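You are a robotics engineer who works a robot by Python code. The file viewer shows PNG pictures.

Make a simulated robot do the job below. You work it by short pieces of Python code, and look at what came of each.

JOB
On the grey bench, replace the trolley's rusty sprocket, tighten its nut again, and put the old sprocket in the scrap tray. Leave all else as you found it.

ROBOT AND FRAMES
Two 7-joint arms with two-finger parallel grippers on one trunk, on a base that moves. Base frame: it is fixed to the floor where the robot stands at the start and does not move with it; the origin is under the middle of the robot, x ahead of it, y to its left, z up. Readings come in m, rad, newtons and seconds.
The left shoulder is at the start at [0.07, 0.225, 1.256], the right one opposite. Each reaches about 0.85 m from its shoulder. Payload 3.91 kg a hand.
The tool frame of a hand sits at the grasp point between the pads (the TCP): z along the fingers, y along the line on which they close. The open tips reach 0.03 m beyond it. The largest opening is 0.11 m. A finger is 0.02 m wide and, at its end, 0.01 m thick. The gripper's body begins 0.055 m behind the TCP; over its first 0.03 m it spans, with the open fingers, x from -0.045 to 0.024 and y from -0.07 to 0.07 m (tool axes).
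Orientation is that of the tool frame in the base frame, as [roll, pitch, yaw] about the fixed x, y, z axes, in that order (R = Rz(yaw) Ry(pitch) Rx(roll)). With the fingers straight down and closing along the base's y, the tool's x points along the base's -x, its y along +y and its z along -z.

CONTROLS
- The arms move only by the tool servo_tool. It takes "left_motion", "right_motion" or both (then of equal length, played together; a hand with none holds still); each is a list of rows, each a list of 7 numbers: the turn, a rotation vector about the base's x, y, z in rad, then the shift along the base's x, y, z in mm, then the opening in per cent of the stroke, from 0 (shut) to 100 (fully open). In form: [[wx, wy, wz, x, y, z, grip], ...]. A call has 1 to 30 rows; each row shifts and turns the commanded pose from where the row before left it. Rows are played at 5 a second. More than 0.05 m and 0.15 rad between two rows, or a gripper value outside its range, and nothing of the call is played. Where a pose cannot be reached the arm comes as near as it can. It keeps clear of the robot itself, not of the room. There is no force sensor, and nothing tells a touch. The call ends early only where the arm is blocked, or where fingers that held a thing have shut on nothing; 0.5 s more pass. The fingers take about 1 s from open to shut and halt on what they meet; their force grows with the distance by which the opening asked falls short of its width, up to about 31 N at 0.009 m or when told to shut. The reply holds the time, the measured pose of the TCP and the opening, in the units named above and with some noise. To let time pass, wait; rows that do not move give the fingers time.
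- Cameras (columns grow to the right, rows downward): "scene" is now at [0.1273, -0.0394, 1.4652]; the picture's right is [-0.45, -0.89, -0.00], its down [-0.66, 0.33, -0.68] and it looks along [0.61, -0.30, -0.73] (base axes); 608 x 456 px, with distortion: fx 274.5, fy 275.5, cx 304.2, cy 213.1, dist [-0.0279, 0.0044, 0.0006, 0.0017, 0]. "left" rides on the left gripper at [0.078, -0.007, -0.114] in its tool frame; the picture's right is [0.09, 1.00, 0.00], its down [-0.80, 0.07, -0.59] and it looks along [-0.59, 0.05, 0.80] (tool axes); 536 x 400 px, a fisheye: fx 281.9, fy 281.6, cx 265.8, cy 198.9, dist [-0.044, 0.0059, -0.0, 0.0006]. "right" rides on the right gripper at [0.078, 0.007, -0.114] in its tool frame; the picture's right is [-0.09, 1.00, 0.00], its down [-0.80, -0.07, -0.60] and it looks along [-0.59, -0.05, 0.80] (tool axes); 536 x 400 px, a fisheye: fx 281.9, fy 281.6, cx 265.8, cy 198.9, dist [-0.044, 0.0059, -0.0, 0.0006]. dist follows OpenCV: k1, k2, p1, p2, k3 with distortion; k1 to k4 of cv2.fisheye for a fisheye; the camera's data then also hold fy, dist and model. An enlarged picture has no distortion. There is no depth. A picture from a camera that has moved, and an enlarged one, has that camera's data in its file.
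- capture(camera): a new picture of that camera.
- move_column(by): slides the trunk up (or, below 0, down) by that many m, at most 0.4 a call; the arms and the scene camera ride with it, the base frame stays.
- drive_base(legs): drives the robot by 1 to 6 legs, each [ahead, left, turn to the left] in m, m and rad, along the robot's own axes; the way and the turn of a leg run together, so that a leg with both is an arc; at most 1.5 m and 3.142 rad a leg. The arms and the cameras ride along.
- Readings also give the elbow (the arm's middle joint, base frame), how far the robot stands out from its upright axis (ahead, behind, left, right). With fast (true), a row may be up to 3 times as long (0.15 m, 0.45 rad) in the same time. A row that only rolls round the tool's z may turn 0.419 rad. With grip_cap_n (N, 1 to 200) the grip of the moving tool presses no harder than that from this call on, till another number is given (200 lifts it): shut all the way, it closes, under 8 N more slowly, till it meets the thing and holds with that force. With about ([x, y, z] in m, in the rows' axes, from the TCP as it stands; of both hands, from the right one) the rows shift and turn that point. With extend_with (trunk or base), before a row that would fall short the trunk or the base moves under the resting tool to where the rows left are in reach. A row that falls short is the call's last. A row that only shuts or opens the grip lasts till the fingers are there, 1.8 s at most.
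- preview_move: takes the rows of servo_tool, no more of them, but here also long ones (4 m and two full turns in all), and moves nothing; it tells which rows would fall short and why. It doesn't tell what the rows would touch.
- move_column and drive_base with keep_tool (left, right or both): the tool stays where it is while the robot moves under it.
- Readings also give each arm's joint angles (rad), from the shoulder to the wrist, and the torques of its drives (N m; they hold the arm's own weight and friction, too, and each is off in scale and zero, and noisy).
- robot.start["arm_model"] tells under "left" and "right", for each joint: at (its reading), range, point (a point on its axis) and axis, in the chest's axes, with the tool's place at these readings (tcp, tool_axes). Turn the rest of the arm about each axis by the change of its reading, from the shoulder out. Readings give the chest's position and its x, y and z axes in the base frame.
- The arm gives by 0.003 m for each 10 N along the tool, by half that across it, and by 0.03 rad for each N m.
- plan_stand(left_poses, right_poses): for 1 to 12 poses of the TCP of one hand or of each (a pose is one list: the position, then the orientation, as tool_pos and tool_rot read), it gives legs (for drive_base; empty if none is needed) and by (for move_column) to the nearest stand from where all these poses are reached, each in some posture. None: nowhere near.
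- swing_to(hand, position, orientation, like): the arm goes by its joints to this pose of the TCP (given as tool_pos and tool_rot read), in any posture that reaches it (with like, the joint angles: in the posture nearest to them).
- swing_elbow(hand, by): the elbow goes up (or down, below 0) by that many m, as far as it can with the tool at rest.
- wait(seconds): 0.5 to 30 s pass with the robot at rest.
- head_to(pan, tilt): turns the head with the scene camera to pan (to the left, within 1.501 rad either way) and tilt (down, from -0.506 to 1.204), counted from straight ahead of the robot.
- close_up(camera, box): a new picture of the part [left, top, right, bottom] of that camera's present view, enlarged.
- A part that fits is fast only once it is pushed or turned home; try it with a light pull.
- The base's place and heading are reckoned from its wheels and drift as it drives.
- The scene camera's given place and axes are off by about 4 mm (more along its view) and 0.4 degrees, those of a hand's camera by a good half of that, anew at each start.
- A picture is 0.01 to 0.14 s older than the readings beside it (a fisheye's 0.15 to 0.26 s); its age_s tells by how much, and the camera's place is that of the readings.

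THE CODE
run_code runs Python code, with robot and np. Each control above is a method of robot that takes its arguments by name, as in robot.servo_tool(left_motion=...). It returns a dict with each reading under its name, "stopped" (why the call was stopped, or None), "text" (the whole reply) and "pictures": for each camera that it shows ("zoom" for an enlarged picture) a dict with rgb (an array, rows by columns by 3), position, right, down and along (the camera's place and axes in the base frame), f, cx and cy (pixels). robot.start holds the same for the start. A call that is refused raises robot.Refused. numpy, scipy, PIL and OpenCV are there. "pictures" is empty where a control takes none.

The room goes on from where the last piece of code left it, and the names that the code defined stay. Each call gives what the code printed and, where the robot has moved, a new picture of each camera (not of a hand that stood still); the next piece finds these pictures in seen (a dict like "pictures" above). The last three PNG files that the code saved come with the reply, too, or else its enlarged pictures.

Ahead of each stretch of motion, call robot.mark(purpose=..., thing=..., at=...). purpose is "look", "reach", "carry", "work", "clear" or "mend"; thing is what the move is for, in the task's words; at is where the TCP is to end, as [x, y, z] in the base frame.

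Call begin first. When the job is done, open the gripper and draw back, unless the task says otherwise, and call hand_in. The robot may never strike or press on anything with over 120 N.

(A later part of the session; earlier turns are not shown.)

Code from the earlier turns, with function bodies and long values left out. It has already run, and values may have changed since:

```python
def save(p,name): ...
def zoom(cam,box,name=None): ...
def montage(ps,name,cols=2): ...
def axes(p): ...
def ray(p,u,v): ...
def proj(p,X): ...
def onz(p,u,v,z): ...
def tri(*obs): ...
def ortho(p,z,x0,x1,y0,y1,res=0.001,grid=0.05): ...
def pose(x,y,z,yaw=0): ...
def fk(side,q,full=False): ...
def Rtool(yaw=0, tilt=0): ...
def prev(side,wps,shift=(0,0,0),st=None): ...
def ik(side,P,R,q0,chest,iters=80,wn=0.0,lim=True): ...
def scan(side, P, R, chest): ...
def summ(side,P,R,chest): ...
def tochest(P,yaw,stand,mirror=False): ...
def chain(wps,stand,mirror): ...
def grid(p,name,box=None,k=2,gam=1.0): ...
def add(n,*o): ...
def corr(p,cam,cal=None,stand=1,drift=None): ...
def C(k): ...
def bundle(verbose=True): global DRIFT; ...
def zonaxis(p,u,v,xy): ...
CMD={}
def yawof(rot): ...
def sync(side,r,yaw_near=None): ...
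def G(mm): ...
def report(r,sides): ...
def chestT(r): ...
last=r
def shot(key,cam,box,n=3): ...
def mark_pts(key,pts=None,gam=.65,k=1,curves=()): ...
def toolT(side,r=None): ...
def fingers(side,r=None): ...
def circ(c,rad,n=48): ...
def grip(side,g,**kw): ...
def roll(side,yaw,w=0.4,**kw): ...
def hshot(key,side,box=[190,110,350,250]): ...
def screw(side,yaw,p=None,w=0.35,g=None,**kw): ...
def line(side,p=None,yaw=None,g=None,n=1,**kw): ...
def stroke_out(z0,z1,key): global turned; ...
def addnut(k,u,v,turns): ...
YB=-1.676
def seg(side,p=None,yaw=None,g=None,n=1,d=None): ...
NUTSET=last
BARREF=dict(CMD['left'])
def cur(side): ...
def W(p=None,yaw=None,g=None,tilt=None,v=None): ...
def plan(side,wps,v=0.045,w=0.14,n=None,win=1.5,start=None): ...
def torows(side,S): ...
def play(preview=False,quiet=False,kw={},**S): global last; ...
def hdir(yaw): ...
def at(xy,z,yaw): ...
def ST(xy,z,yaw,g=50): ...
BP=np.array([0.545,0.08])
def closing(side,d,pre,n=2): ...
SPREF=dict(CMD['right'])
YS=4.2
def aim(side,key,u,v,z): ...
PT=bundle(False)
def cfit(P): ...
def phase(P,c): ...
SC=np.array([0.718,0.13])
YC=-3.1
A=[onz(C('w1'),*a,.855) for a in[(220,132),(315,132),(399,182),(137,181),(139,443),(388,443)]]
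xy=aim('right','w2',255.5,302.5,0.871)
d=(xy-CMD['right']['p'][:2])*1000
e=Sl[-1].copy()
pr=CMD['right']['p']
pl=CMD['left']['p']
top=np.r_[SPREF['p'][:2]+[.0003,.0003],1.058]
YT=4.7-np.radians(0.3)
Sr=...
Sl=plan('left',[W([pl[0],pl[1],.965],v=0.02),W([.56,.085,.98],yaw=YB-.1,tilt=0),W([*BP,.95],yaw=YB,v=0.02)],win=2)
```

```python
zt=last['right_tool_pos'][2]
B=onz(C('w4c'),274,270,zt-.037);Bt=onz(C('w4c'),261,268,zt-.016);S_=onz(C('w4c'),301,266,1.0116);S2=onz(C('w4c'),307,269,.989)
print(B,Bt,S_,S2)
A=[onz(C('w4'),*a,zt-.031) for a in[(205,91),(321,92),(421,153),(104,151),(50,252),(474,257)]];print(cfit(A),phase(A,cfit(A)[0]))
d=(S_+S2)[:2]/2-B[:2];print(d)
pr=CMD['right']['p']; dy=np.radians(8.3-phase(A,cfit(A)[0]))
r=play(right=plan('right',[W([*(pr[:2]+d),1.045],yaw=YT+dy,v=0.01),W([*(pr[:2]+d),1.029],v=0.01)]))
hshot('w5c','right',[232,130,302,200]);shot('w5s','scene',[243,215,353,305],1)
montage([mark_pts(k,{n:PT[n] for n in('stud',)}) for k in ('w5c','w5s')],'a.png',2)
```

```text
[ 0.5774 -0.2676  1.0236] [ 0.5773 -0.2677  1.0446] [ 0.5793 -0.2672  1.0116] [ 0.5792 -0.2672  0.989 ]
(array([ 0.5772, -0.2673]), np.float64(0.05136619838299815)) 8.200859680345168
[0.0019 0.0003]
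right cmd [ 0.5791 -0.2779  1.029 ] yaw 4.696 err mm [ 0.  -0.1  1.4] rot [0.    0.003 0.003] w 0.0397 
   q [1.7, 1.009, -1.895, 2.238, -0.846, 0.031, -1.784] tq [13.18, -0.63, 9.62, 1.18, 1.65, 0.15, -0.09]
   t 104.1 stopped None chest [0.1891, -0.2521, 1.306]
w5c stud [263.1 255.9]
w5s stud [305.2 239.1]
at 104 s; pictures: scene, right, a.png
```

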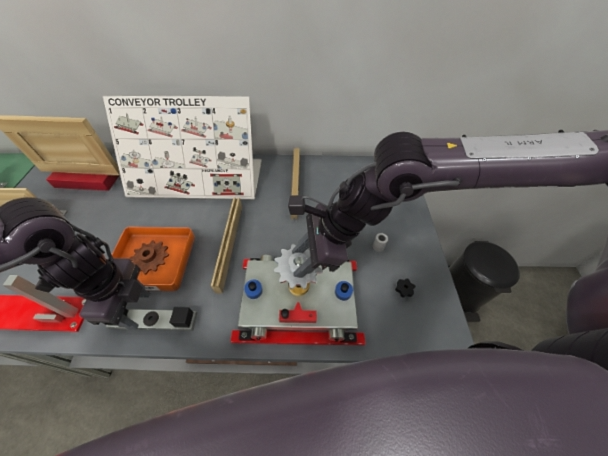

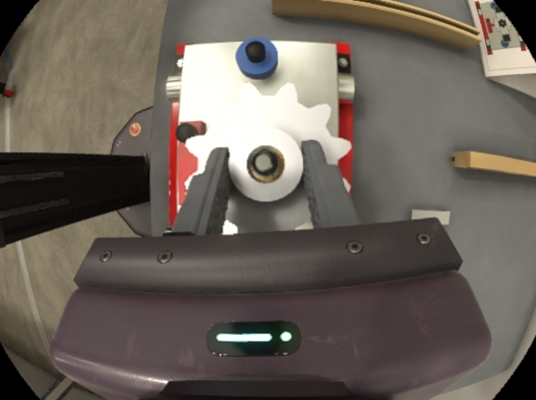

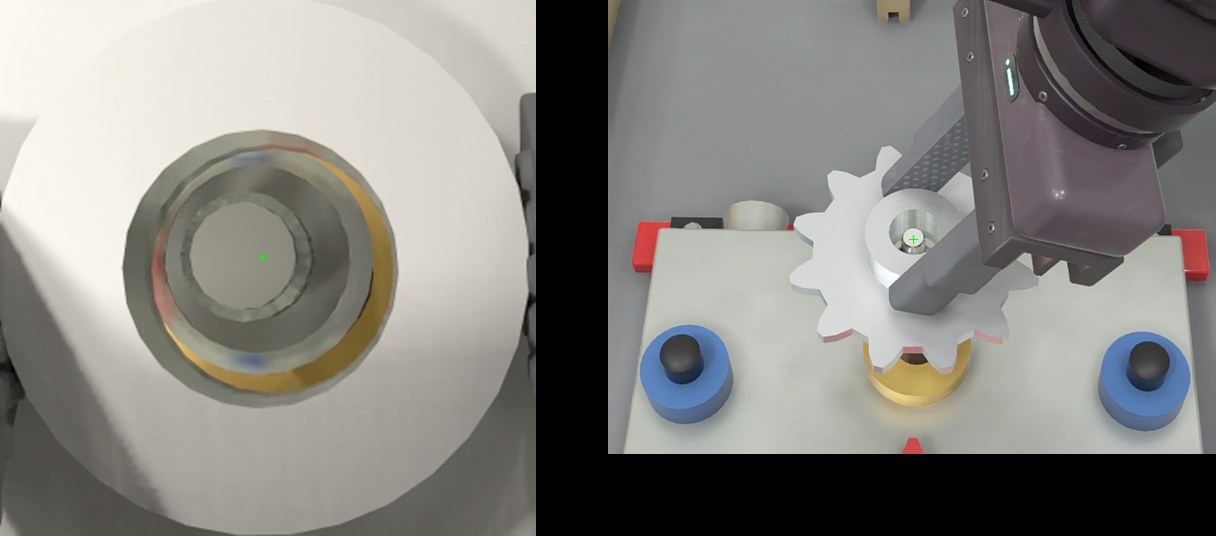

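```python
zt=last['right_tool_pos'][2]
B=onz(C('w5c'),274,270,zt-.037);S_=onz(C('w5c'),242,255,1.0116);S2=onz(C('w5c'),257.5,259,.989);d=(S_+S2)[:2]/2-B[:2];print(B,S_,S2,d)
xy=CMD['right']['p'][:2]+d*0.9
r=play(right=plan('right',[W([*xy,1.028],v=0.002),W([*xy,1.012],v=0.005)]))
hshot('w6c','right',[232,130,302,200])
if abs(r['right_tool_pos'][2]-1.012)<0.003:
    r=play(right=plan('right',[W([*(xy+[-.0005,-.0004]),.958],v=0.012)]))
hshot('w7','right',[175,70,365,240]);shot('w7s','scene',[263,255,335,320],1)
montage([mark_pts(k,{n:PT[n] for n in('stud','tip')}) for k in ('w6c','w7','w7s')],'a.png',3)
```

```text
[ 0.5779 -0.2671  0.9934] [ 0.5764 -0.266   1.0116] [ 0.5764 -0.266   0.989 ] [-0.0015  0.0011]
right cmd [ 0.5777 -0.2769  1.012 ] yaw 4.696 err mm [ 0.5 -0.5  0.8] rot [0.    0.003 0.003] w 0.0397 
   q [1.66, 1.002, -1.915, 2.222, -0.815, 0.0, -1.817] tq [12.95, -0.35, 9.21, 1.21, 1.44, 0.34, -0.17]
   t 105.5 stopped None chest [0.1892, -0.2519, 1.306]
right cmd [ 0.5772 -0.2773  0.958 ] yaw 4.696 err mm [ 1.5 -0.6  1.1] rot [0.    0.001 0.002] w 0.0397 
   q [1.564, 0.955, -2.007, 2.14, -0.688, -0.073, -1.922] tq [13.03, 0.31, 8.97, 2.98, 1.32, 0.52, -0.14]
   t 107.3 stopped None chest [0.1904, -0.2502, 1.3047]
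w6c stud [258.4 278.6]
w7 stud [234.9 308. ]
w7 tip [ 87.6 308.3]
w7s stud [298.9  51.4]
w7s tip [298.7 326.6]
at 107 s; pictures: scene, right, a.png
```

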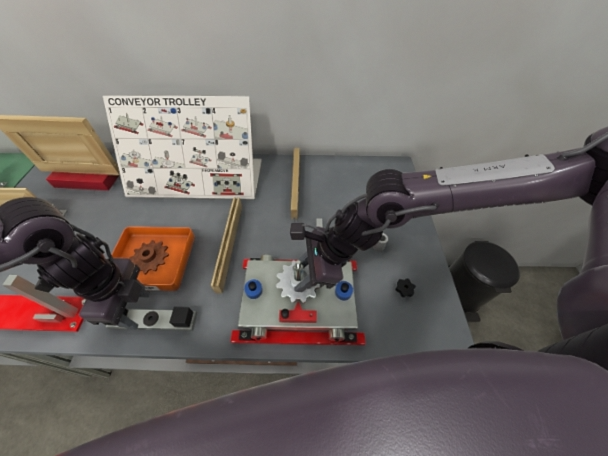

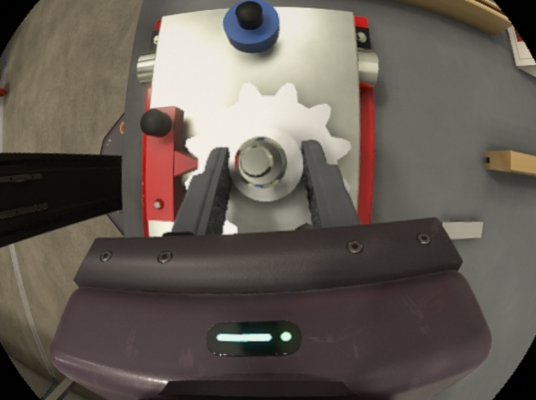

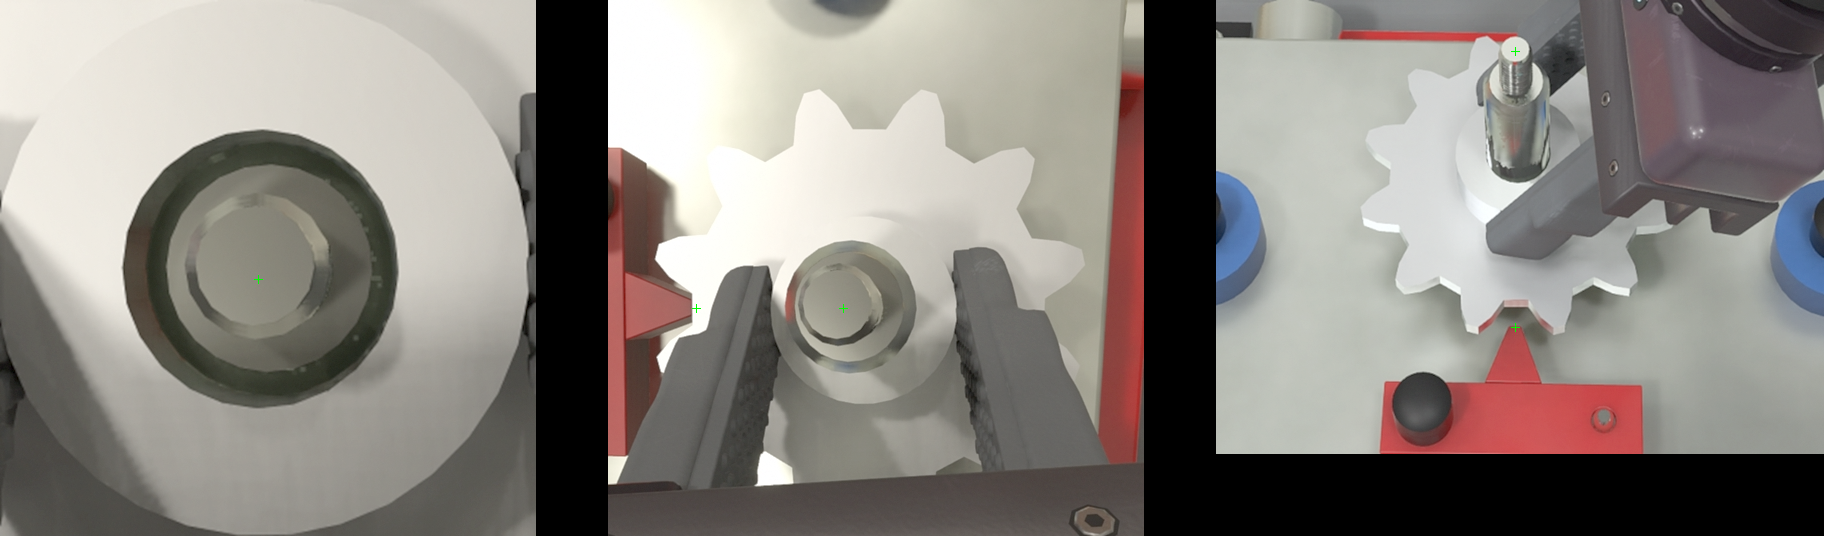

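```python
xy=CMD['right']['p'][:2]
r=play(right=plan('right',[W([*xy,.942],v=0.005)]))
hshot('w8','right',[175,70,365,240]);shot('w8s','scene',[243,225,353,305],1)
montage([mark_pts(k,{n:PT[n] for n in('stud','tip')}) for k in ('w8','w8s','s4s')],'a.png',3)
```

```text
right cmd [ 0.5772 -0.2773  0.942 ] yaw 4.696 err mm [0.5 0.6 5.6] rot [ 0.001 -0.001  0.004] w 0.0397 
   q [1.532, 0.948, -2.019, 2.119, -0.658, -0.089, -1.95] tq [9.41, -0.21, 5.43, 2.4, -0.14, 0.58, -0.15]
   t 108.4 stopped None chest [0.1898, -0.2517, 1.3044]
w8 stud [219.3 296.4]
w8 tip [ 69.8 305.8]
w8s stud [306.3 211.1]
w8s tip [306.  428.6]
s4s stud [305.3 211.8]
s4s tip [305.2 429.1]
at 108 s; pictures: scene, right, a.png
```

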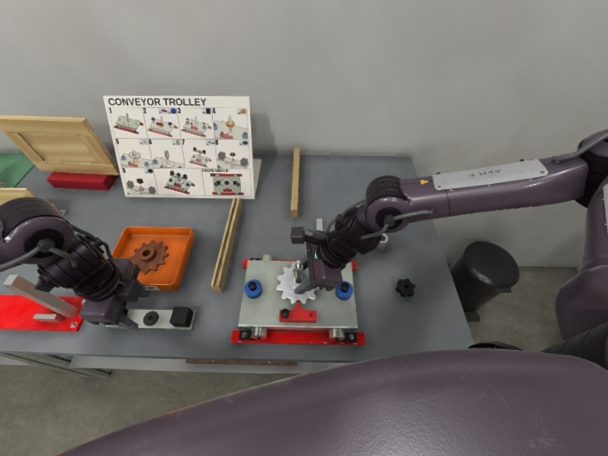

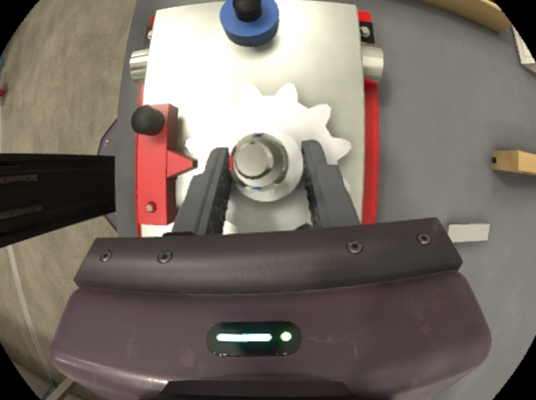

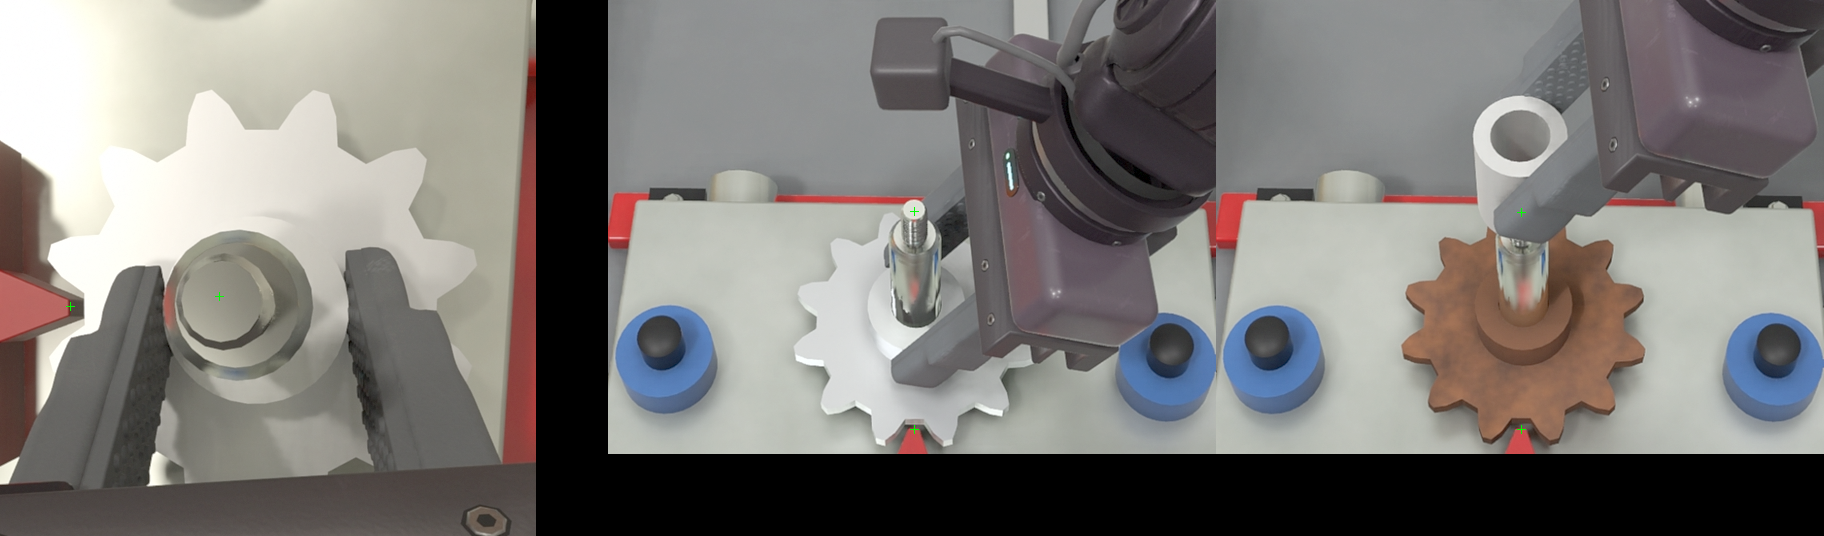

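```python
robot.mark(purpose='clear',thing="new sprocket",at=[.577,-.32,.99])
Sr=seg('right',d=[0,0,4.5],n=1); e=Sr[-1].copy(); e[4]=G(52); Sr.append(e)
r=play(right=Sr,quiet=True)
SPX=onz(C('s7r'),254,217.5,0.8965);print(SPX)
robot.mark(purpose='reach',thing="trolley's spacer",at=[float(x) for x in at(SPX,.8945,YS)])
pr=CMD['right']['p']
Sr=plan('right',[W([pr[0],pr[1]-.003,.965],v=.015),W([pr[0],pr[1]-.06,1.0],v=.03),W(at(SPX,.975,YS),yaw=YS,g=G(48)),W(at(SPX,.94,YS),v=.02)],v=.04)
r=play(right=Sr)
hshot('s8r','right');shot('w9s','scene',[243,225,353,305],1)
montage([mark_pts(k,{'sp':SPX}) for k in ('s8r','w9s','s4s')],'a.png',3)
```

```text
[ 0.6923 -0.4995  0.8965]
right cmd [ 0.6867 -0.5094  0.94  ] yaw 4.200 err mm [2.  0.1 0.1] rot [0.004 0.008 0.005] w 0.0493 
   q [1.602, 1.424, -2.065, 1.85, -0.668, 0.15, -2.08] tq [9.68, -0.5, 8.96, 1.3, 0.91, 0.24, -0.1]
   t 112.8 stopped None chest [0.1898, -0.2524, 1.3067]
s8r sp [262.8 222.8]
at 113 s; pictures: scene, right, a.png
```

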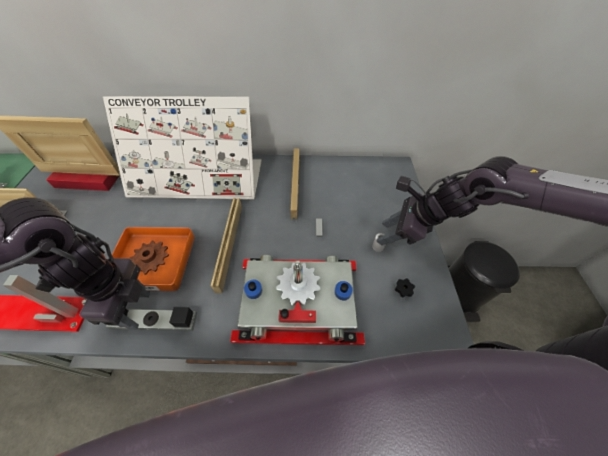

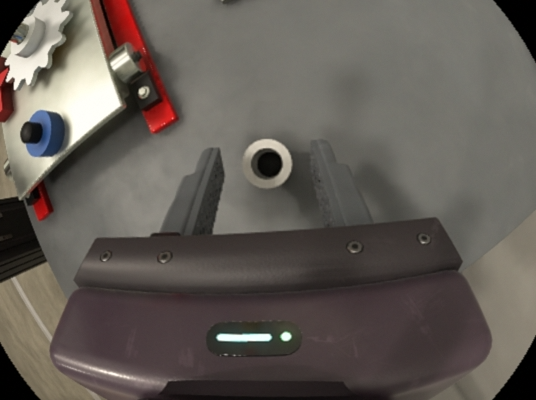

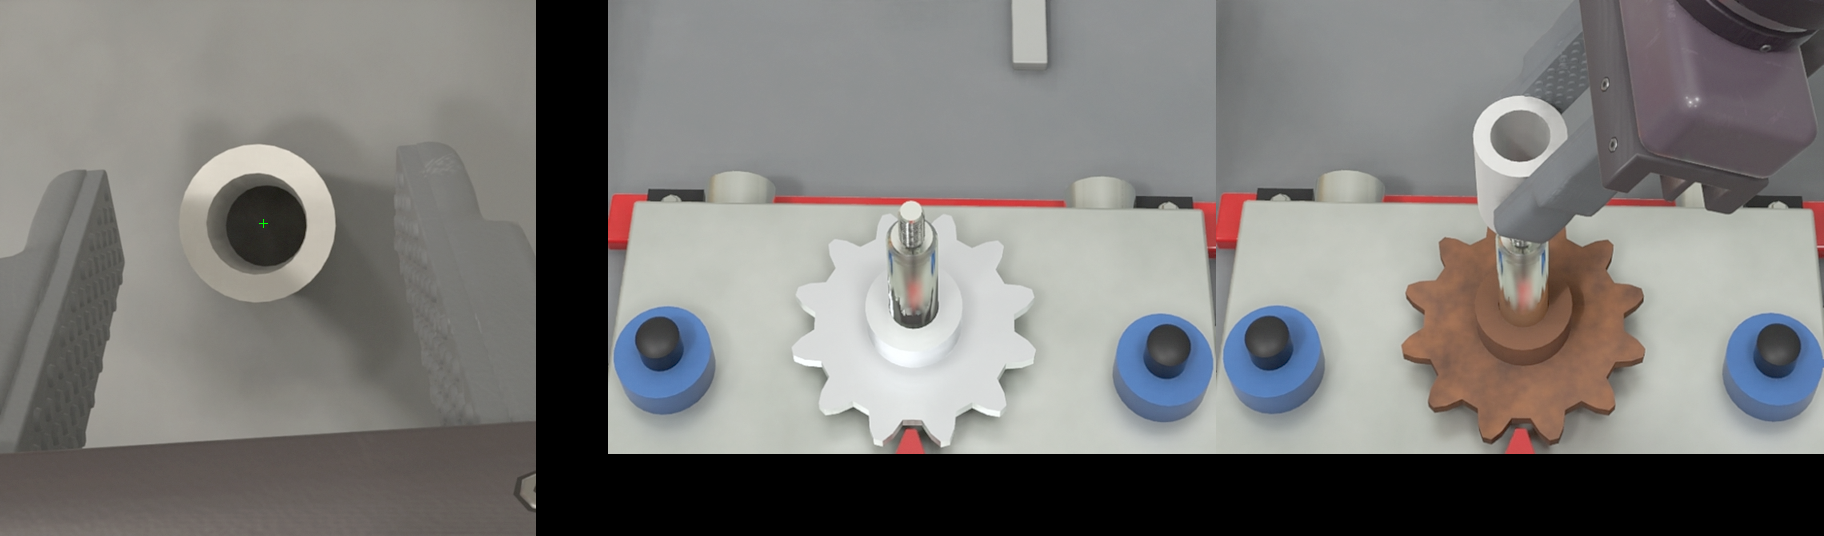

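```python
xy=aim('right','s8r',257,223,0.8965)
r=play(right=plan('right',[W([*xy,.92],v=.02),W([*xy,.8945],g=G(42),v=.015)]))
hshot('s9r','right')
montage([mark_pts(k,{}) for k in ('s9r','s6r')],'a.png',2)
```

```text
seen at [ 0.6913 -0.4989  0.8965] shift mm [-2.9822  0.5683]
right cmd [ 0.6837 -0.5088  0.8945] yaw 4.200 err mm [ 0.1 -0.4  1.2] rot [ 0.006  0.001 -0.002] w 0.0433 
   q [1.487, 1.36, -2.101, 1.784, -0.517, 0.129, -2.094] tq [10.06, 0.63, 8.16, 1.04, 1.01, 0.27, -0.12]
   t 114.3 stopped None chest [0.1899, -0.2524, 1.3067]
at 114 s; pictures: scene, right, a.png
```

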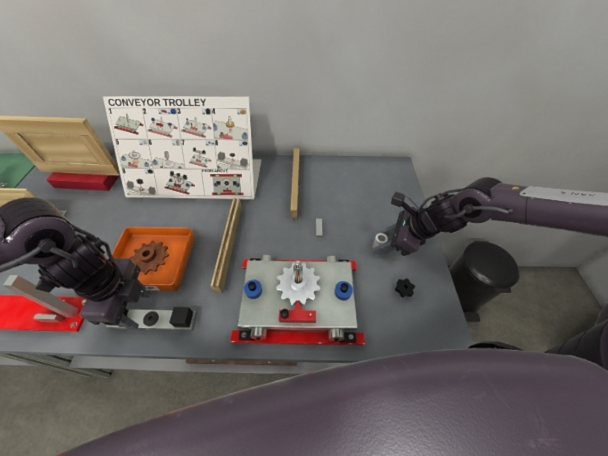

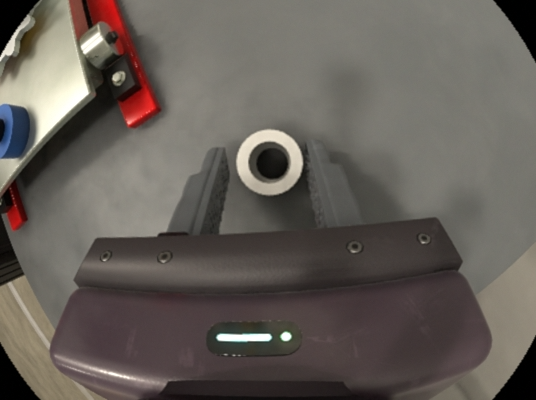

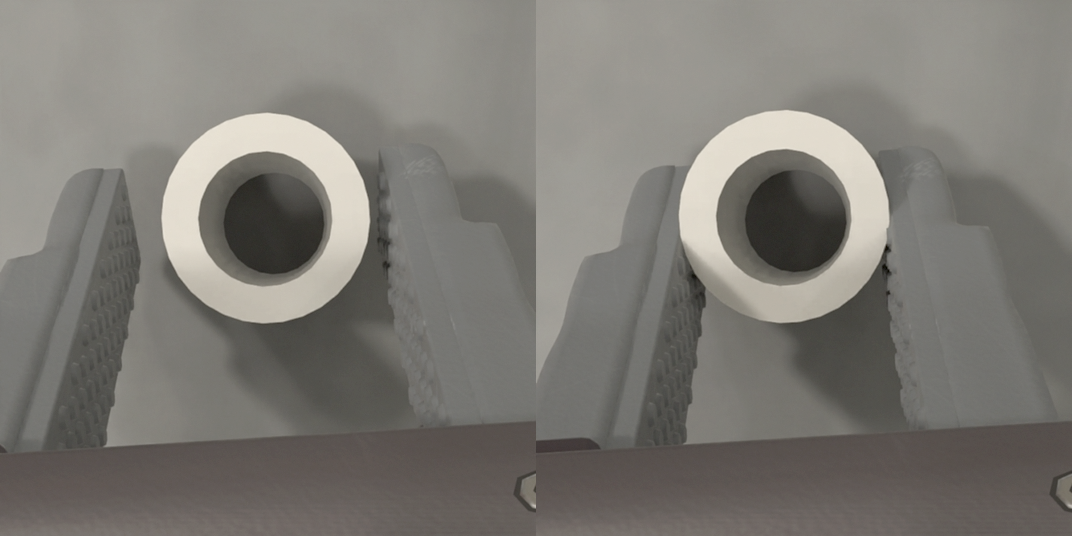

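```python
d=(onz(C('s9r'),265.5,218,.8965)-onz(C('s9r'),248,216,.8965))*1000;print(d)
r=play(right=closing('right',[d[0]*.85,d[1]*.85,-0.8],39)); hshot('s10r','right')
assert 0.029<r['right_gripper_width']<0.033
pr=CMD['right']['p'];top=np.array([.5776,-.2782,1.064])
robot.mark(purpose='carry',thing="trolley's spacer",at=[.5776,-.2782,.976])
Sr=plan('right',[W([pr[0],pr[1],.92],v=0.015),W([pr[0]-.01,pr[1]+.02,.98],v=0.035),W([.598,-.322,1.072],yaw=4.6),W(top+[0,0,.007],yaw=4.7,v=0.03),W(top,v=0.01)],v=.04,win=2)
r=play(right=Sr)
hshot('s11r','right',[222,120,312,210]);shot('s11s','scene',[243,215,353,305],1)
montage([mark_pts(k,{'stud':PT['stud']}) for k in ('s10r','s11r','s11s')],'a.png',3)
```

```text
[ 2.0447 -1.7462  0.    ]
right cmd [ 0.6855 -0.5103  0.8937] yaw 4.200 err mm [0.3 0.6 1.1] rot [ 0.006  0.005 -0.   ] w 0.0306 
   q [1.484, 1.354, -2.1, 1.773, -0.517, 0.138, -2.094] tq [10.67, 0.71, 8.4, 1.33, 0.92, 0.27, -0.1]
   t 115.4 stopped None chest [0.1899, -0.2524, 1.3067]
right cmd [ 0.5776 -0.2782  1.064 ] yaw 4.700 err mm [ 0.1 -0.3  0.4] rot [-0.003  0.003 -0.003] w 0.0306 
   q [1.799, 1.026, -1.868, 2.279, -0.902, 0.105, -1.705] tq [11.54, -0.48, 8.23, -0.24, 1.13, 0.18, -0.16]
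   t 119.2 stopped None chest [0.1901, -0.2509, 1.3058]
s11r stud [288.5 257.3]
s11s stud [305.1 237.9]
at 119 s; pictures: scene, right, a.png
```

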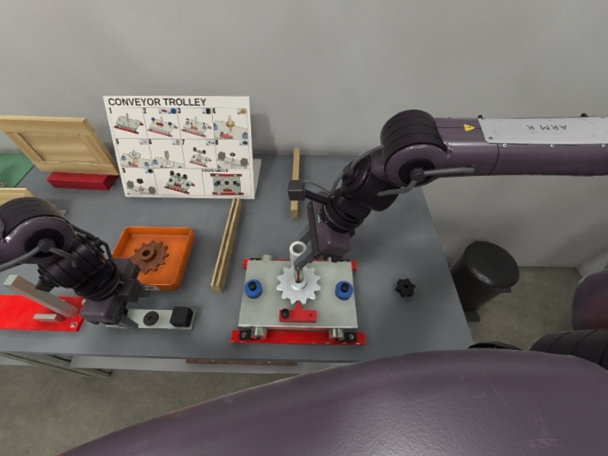

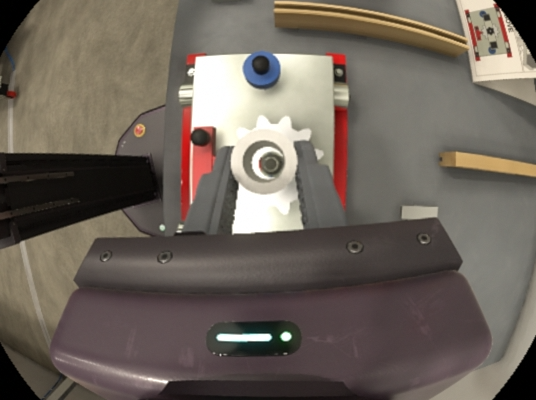

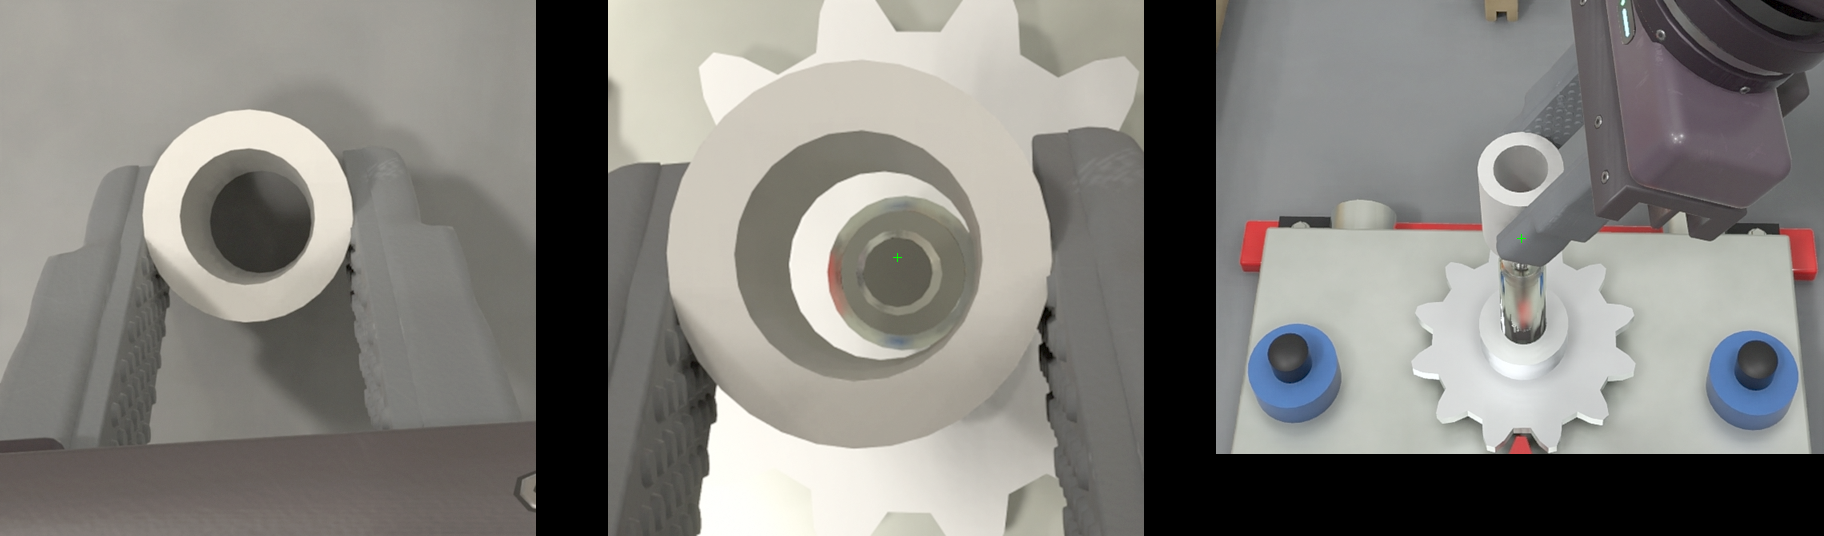

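```python
r=play(right=plan('right',[W([.5779,-.2782,1.038],v=.01)]))
hshot('s12r','right',[222,120,312,210])
montage([mark_pts(k,{'stud':PT['stud']}) for k in ('s12r',)],'a.png',1)
```

```text
right cmd [ 0.5779 -0.2782  1.038 ] yaw 4.700 err mm [-0.3  0.   1.9] rot [-0.003  0.003 -0.003] w 0.0306 
   q [1.738, 1.014, -1.899, 2.255, -0.859, 0.049, -1.756] tq [12.05, -0.93, 8.28, 0.46, 1.07, 0.06, -0.13]
   t 120.5 stopped None chest [0.1901, -0.251, 1.3058]
s12r stud [270.2 266.5]
at 121 s; pictures: scene, right, a.png
```

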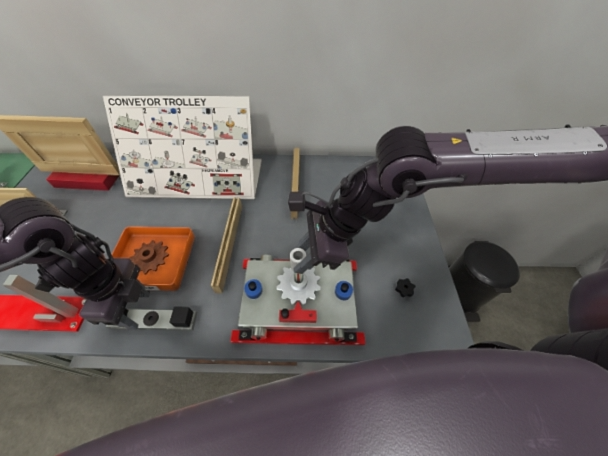

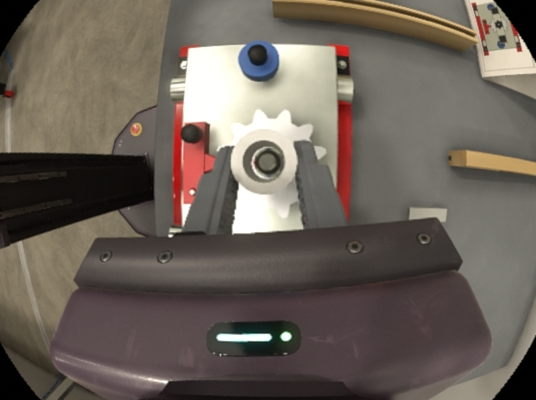

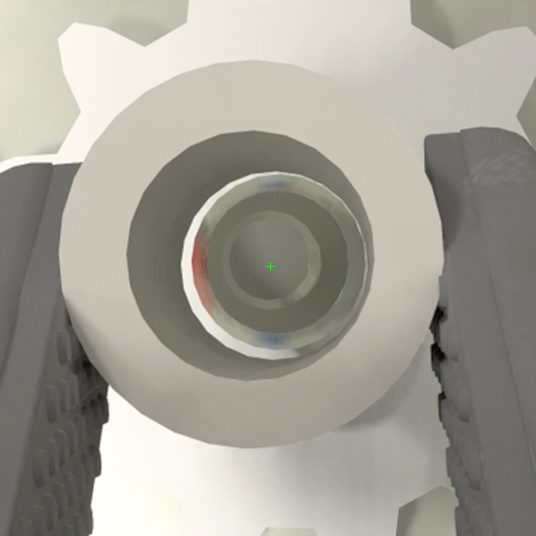

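```python
Sr=plan('right',[W([.578,-.278,1.024],v=.006),W([.5773,-.278,.985],v=.012),W([.5771,-.2781,.973],v=.006)])
Sl=plan('left',[W([*BP,.8812],g=G(54))],n=len(Sr))
r=play(right=Sr,left=Sl)
hshot('s13r','right');shot('s13s','scene',[243,225,353,305],1);hshot('b12','left')
montage([mark_pts(k,{}) for k in ('s13r','s13s','s3s','b12','b8')],'a.png',3)
```

```text
right cmd [ 0.5771 -0.2781  0.973 ] yaw 4.700 err mm [ 1.4 -1.1  3.9] rot [0.    0.002 0.005] w 0.0306 
   q [1.604, 0.972, -1.993, 2.168, -0.721, -0.051, -1.894] tq [10.54, 0.04, 6.19, 2.2, 0.29, 0.3, -0.15]
left cmd [0.545  0.08   0.8812] yaw -1.676 err mm [-3.6  0.3  0.7] rot [-0.001  0.007  0.001] w 0.0536 
   q [1.506, 1.019, -2.051, 1.871, -1.068, -0.18, 0.56] tq [11.93, -0.04, 8.48, 0.52, -0.14, -0.06, 0.15]
   t 123.0 stopped None chest [0.1909, -0.2509, 1.3062]
at 123 s; pictures: scene, right, left, a.png
```

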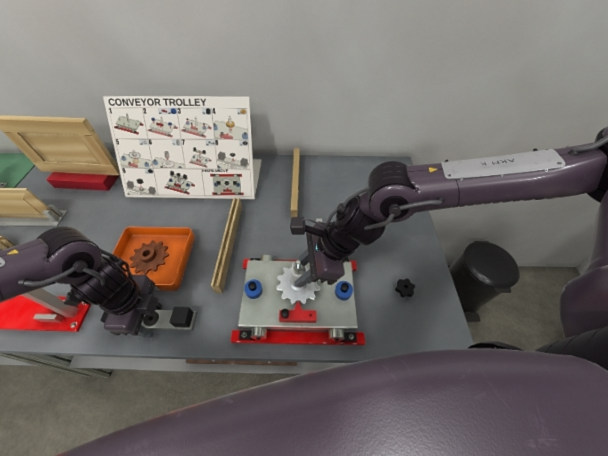

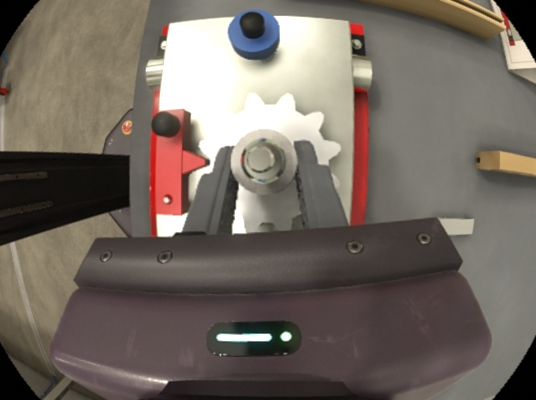

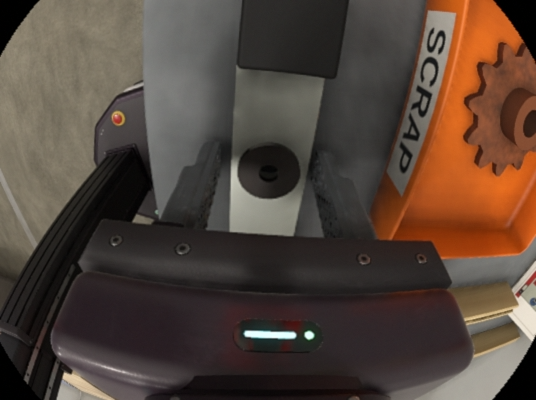

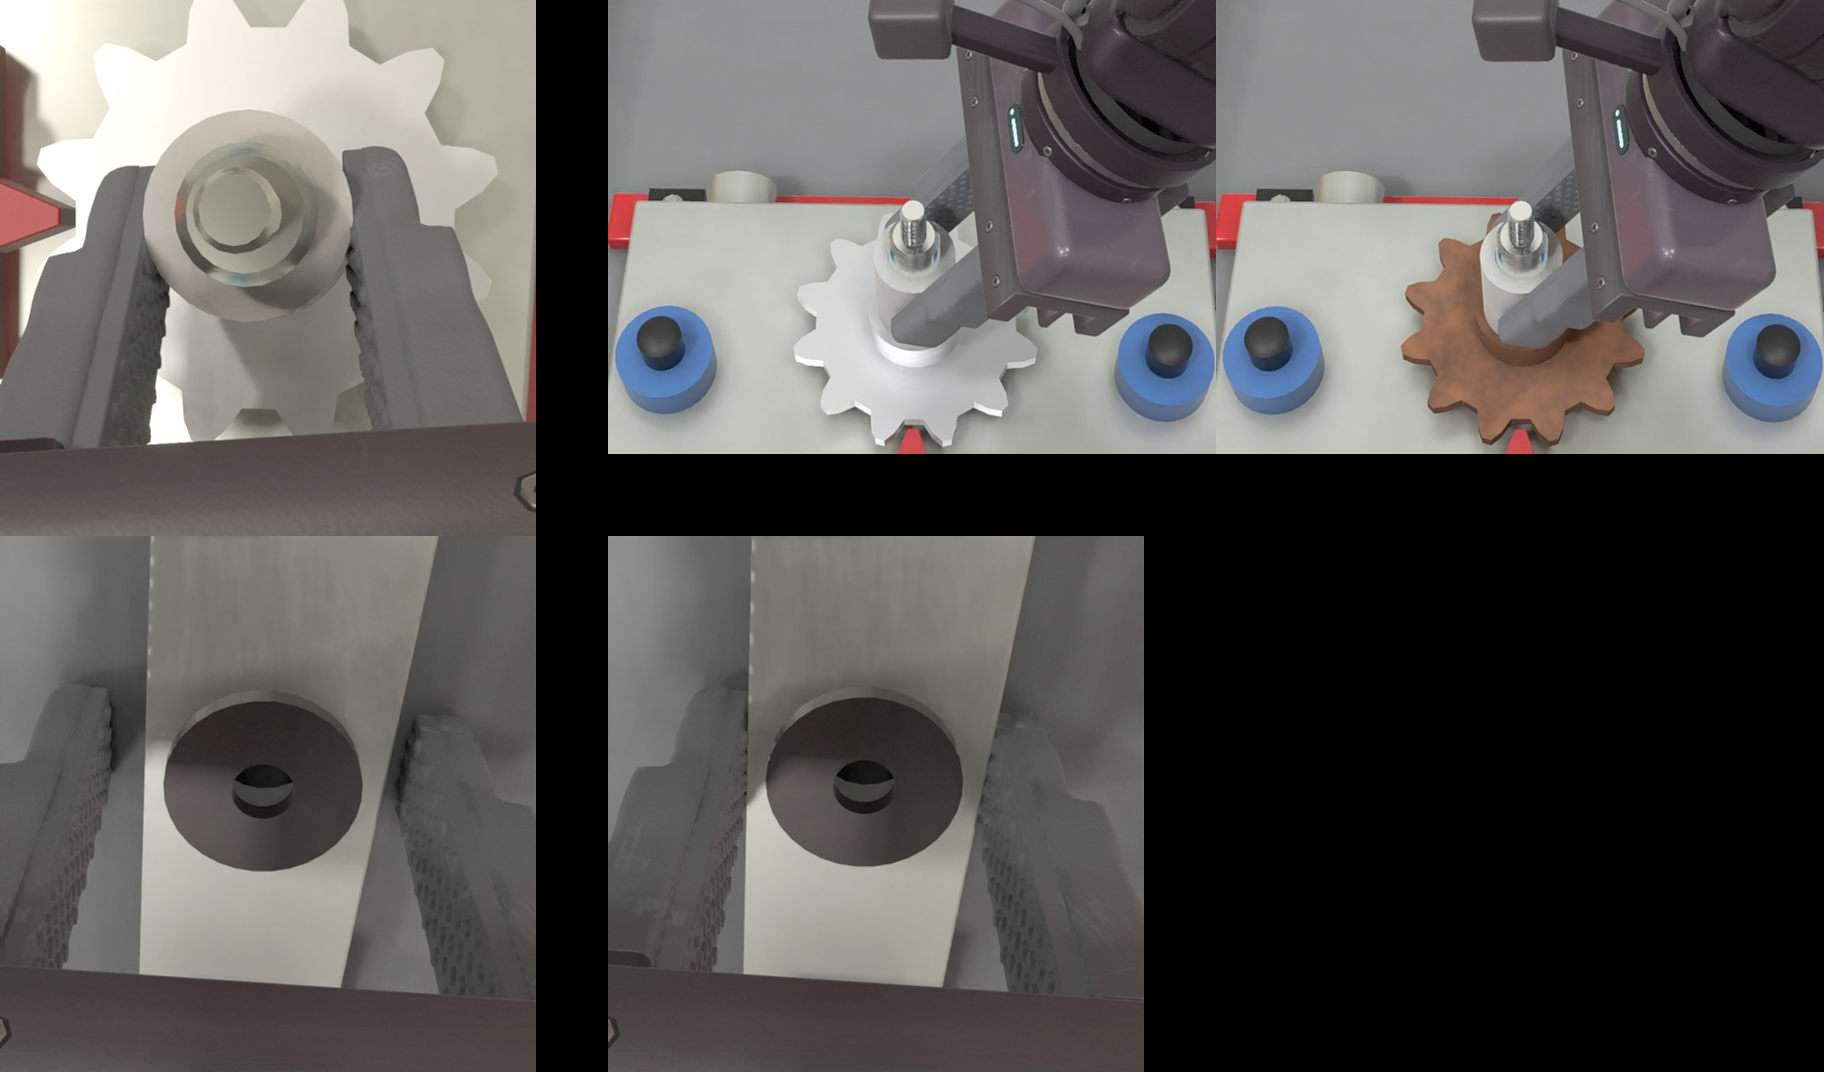

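```python
robot.mark(purpose='reach',thing="trolley's bar with its washer",at=[.546,.0795,.8815])
Sr=seg('right',d=[0,0,3],n=2); e=Sr[-1].copy(); e[4]=G(52); Sr.append(e)
r=play(right=Sr,left=closing('left',[1.0,-.5,.3],48))
hshot('b13','left');hshot('s14r','right')
NX=onz(C('v6'),256,255.5,0.8741);print(NX, onz(C('v4'),254,251,0.8741),NUTSET['right_tool_pos'])
montage([mark_pts(k,{}) for k in ('b13','b8','s14r')],'a.png',3)
```

```text
right cmd [ 0.5771 -0.2781  0.976 ] yaw 4.700 err mm [-0.7 -1.   0.3] rot [-0.002  0.003  0.003] w 0.0517 
   q [1.606, 0.974, -1.991, 2.173, -0.726, -0.052, -1.89] tq [12.65, -0.43, 8.16, 1.65, 0.99, 0.21, -0.12]
left cmd [0.546  0.0795 0.8815] yaw -1.676 err mm [-4.1  2.2  1.3] rot [0.003 0.    0.002] w 0.0419 
   q [1.506, 1.019, -2.049, 1.876, -1.066, -0.192, 0.565] tq [11.62, -0.73, 8.51, 0.2, -0.23, 0.07, 0.04]
   t 124.5 stopped None chest [0.1911, -0.2507, 1.3061]
[ 0.5598 -0.5305  0.8741] [ 0.5591 -0.5286  0.8741] [0.561, -0.5293, 0.8861]
at 125 s; pictures: scene, right, left, a.png
```

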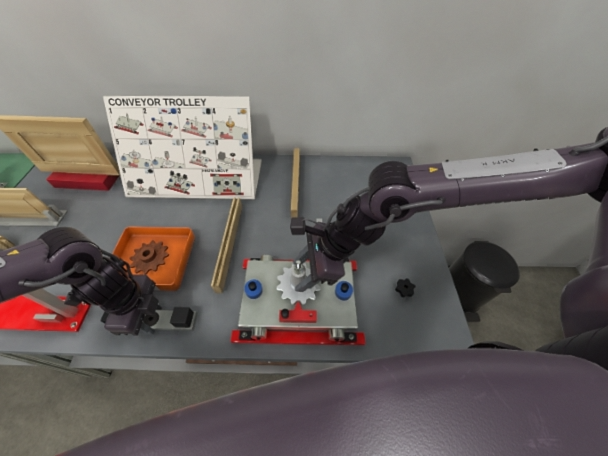

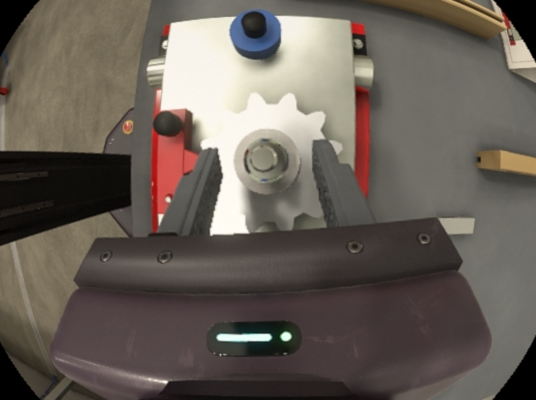

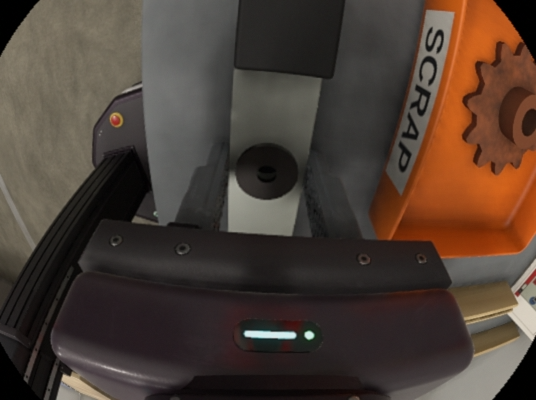

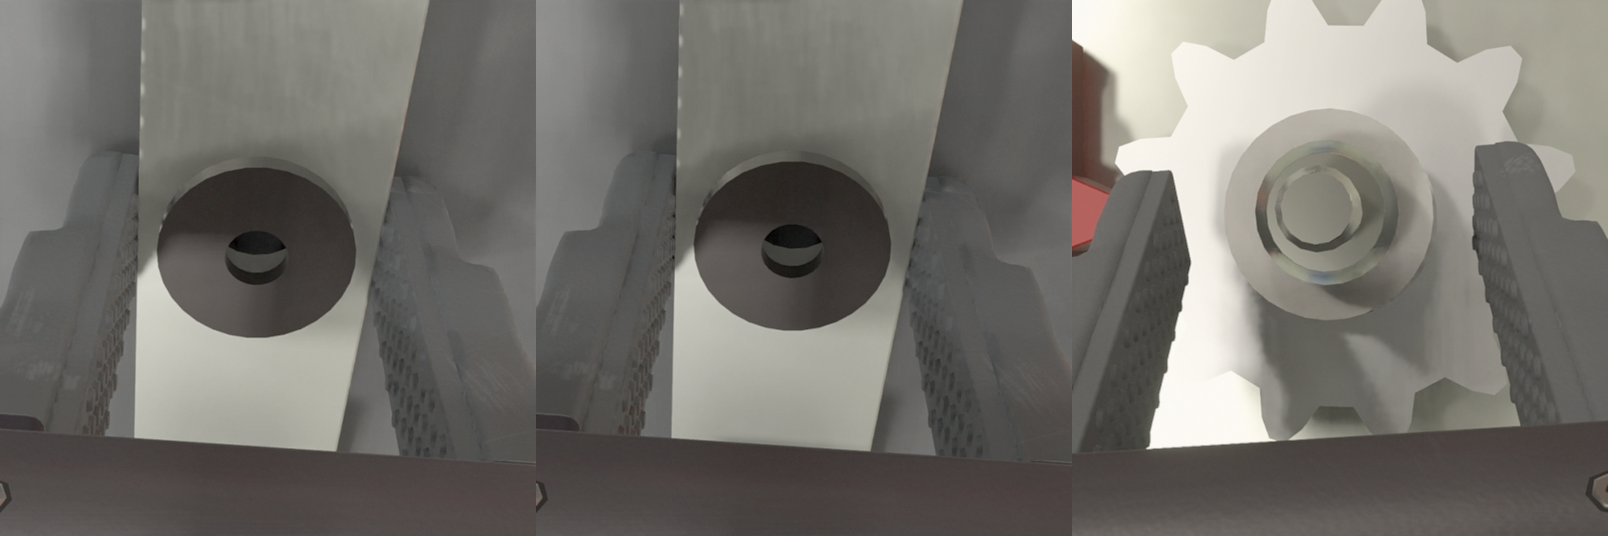

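```python
pl=CMD['left']['p'];pr=CMD['right']['p'];bt=BARREF['p'][:2]+[0,.0005]
robot.mark(purpose='carry',thing="trolley's bar with its washer",at=[float(bt[0]),float(bt[1]),1.009])
Sl=plan('left',[W([pl[0],pl[1],.90],v=.012),W([pl[0],pl[1],.98],v=.03),W([.55,.03,1.055],v=.035),W([*bt,1.066],v=.035),W([*bt,1.05],v=.01)],win=2)
Sr=plan('right',[W([pr[0],pr[1]-.05,1.005],v=.02),W([.5595,-.53,.985],tilt=0,g=G(58),v=.035),W([.5595,-.53,.92],v=.02)],win=2)
print(len(Sl),len(Sr),np.round([a[1]-b[1] for a,b in zip(Sl,Sr)],3));play(left=Sl,right=Sr,preview=True)
r=play(left=Sl,right=Sr)
hshot('b14','left');hshot('b14w','left',[140,30,390,230]);shot('b14s','scene',[243,215,353,305],1);hshot('v7','right')
montage([mark_pts(k,{n:PT[n] for n in('stud','pin','tip')}) for k in ('b14','b14w','b6w','b14s','v7')],'a.png',3)
```

```text
19 14 [0.362 0.375 0.392 0.415 0.443 0.465 0.481 0.491 0.492 0.479 0.449 0.415 0.38  0.345]
19 every row is in reach
left cmd [ 0.5815 -0.2673  1.05  ] yaw -1.676 err mm [-2.4  2.   1.1] rot [0.004 0.001 0.004] w 0.0414 
   q [1.934, -0.002, -1.885, 1.73, -1.206, 0.305, 1.48] tq [14.37, 2.85, 10.43, -3.83, -0.16, 0.02, -0.04]
right cmd [ 0.5595 -0.53    0.92  ] yaw 4.700 err mm [-0.2  0.4  0. ] rot [0.    0.007 0.001] w 0.0567 
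   q [1.674, 1.381, -2.145, 2.147, -1.159, -0.232, -2.269] tq [8.47, -1.08, 7.15, 1.91, 0.04, 0.06, -0.15]
   t 129.5 stopped None chest [0.1914, -0.2543, 1.3054]
b14 stud [247.8 192.2]
b14 tip [89.1 19.1]
b14w stud [267.4 345.2]
b14w pin [129.1 301.5]
b14w tip [182.4 252.5]
b6w stud [271.2 378.4]
b6w pin [120.9 318.5]
b6w tip [178.1 265.9]
b14s stud [299.5 238.6]
b14s tip [300.3 438.1]
at 129 s; pictures: scene, right, left, a.png
```

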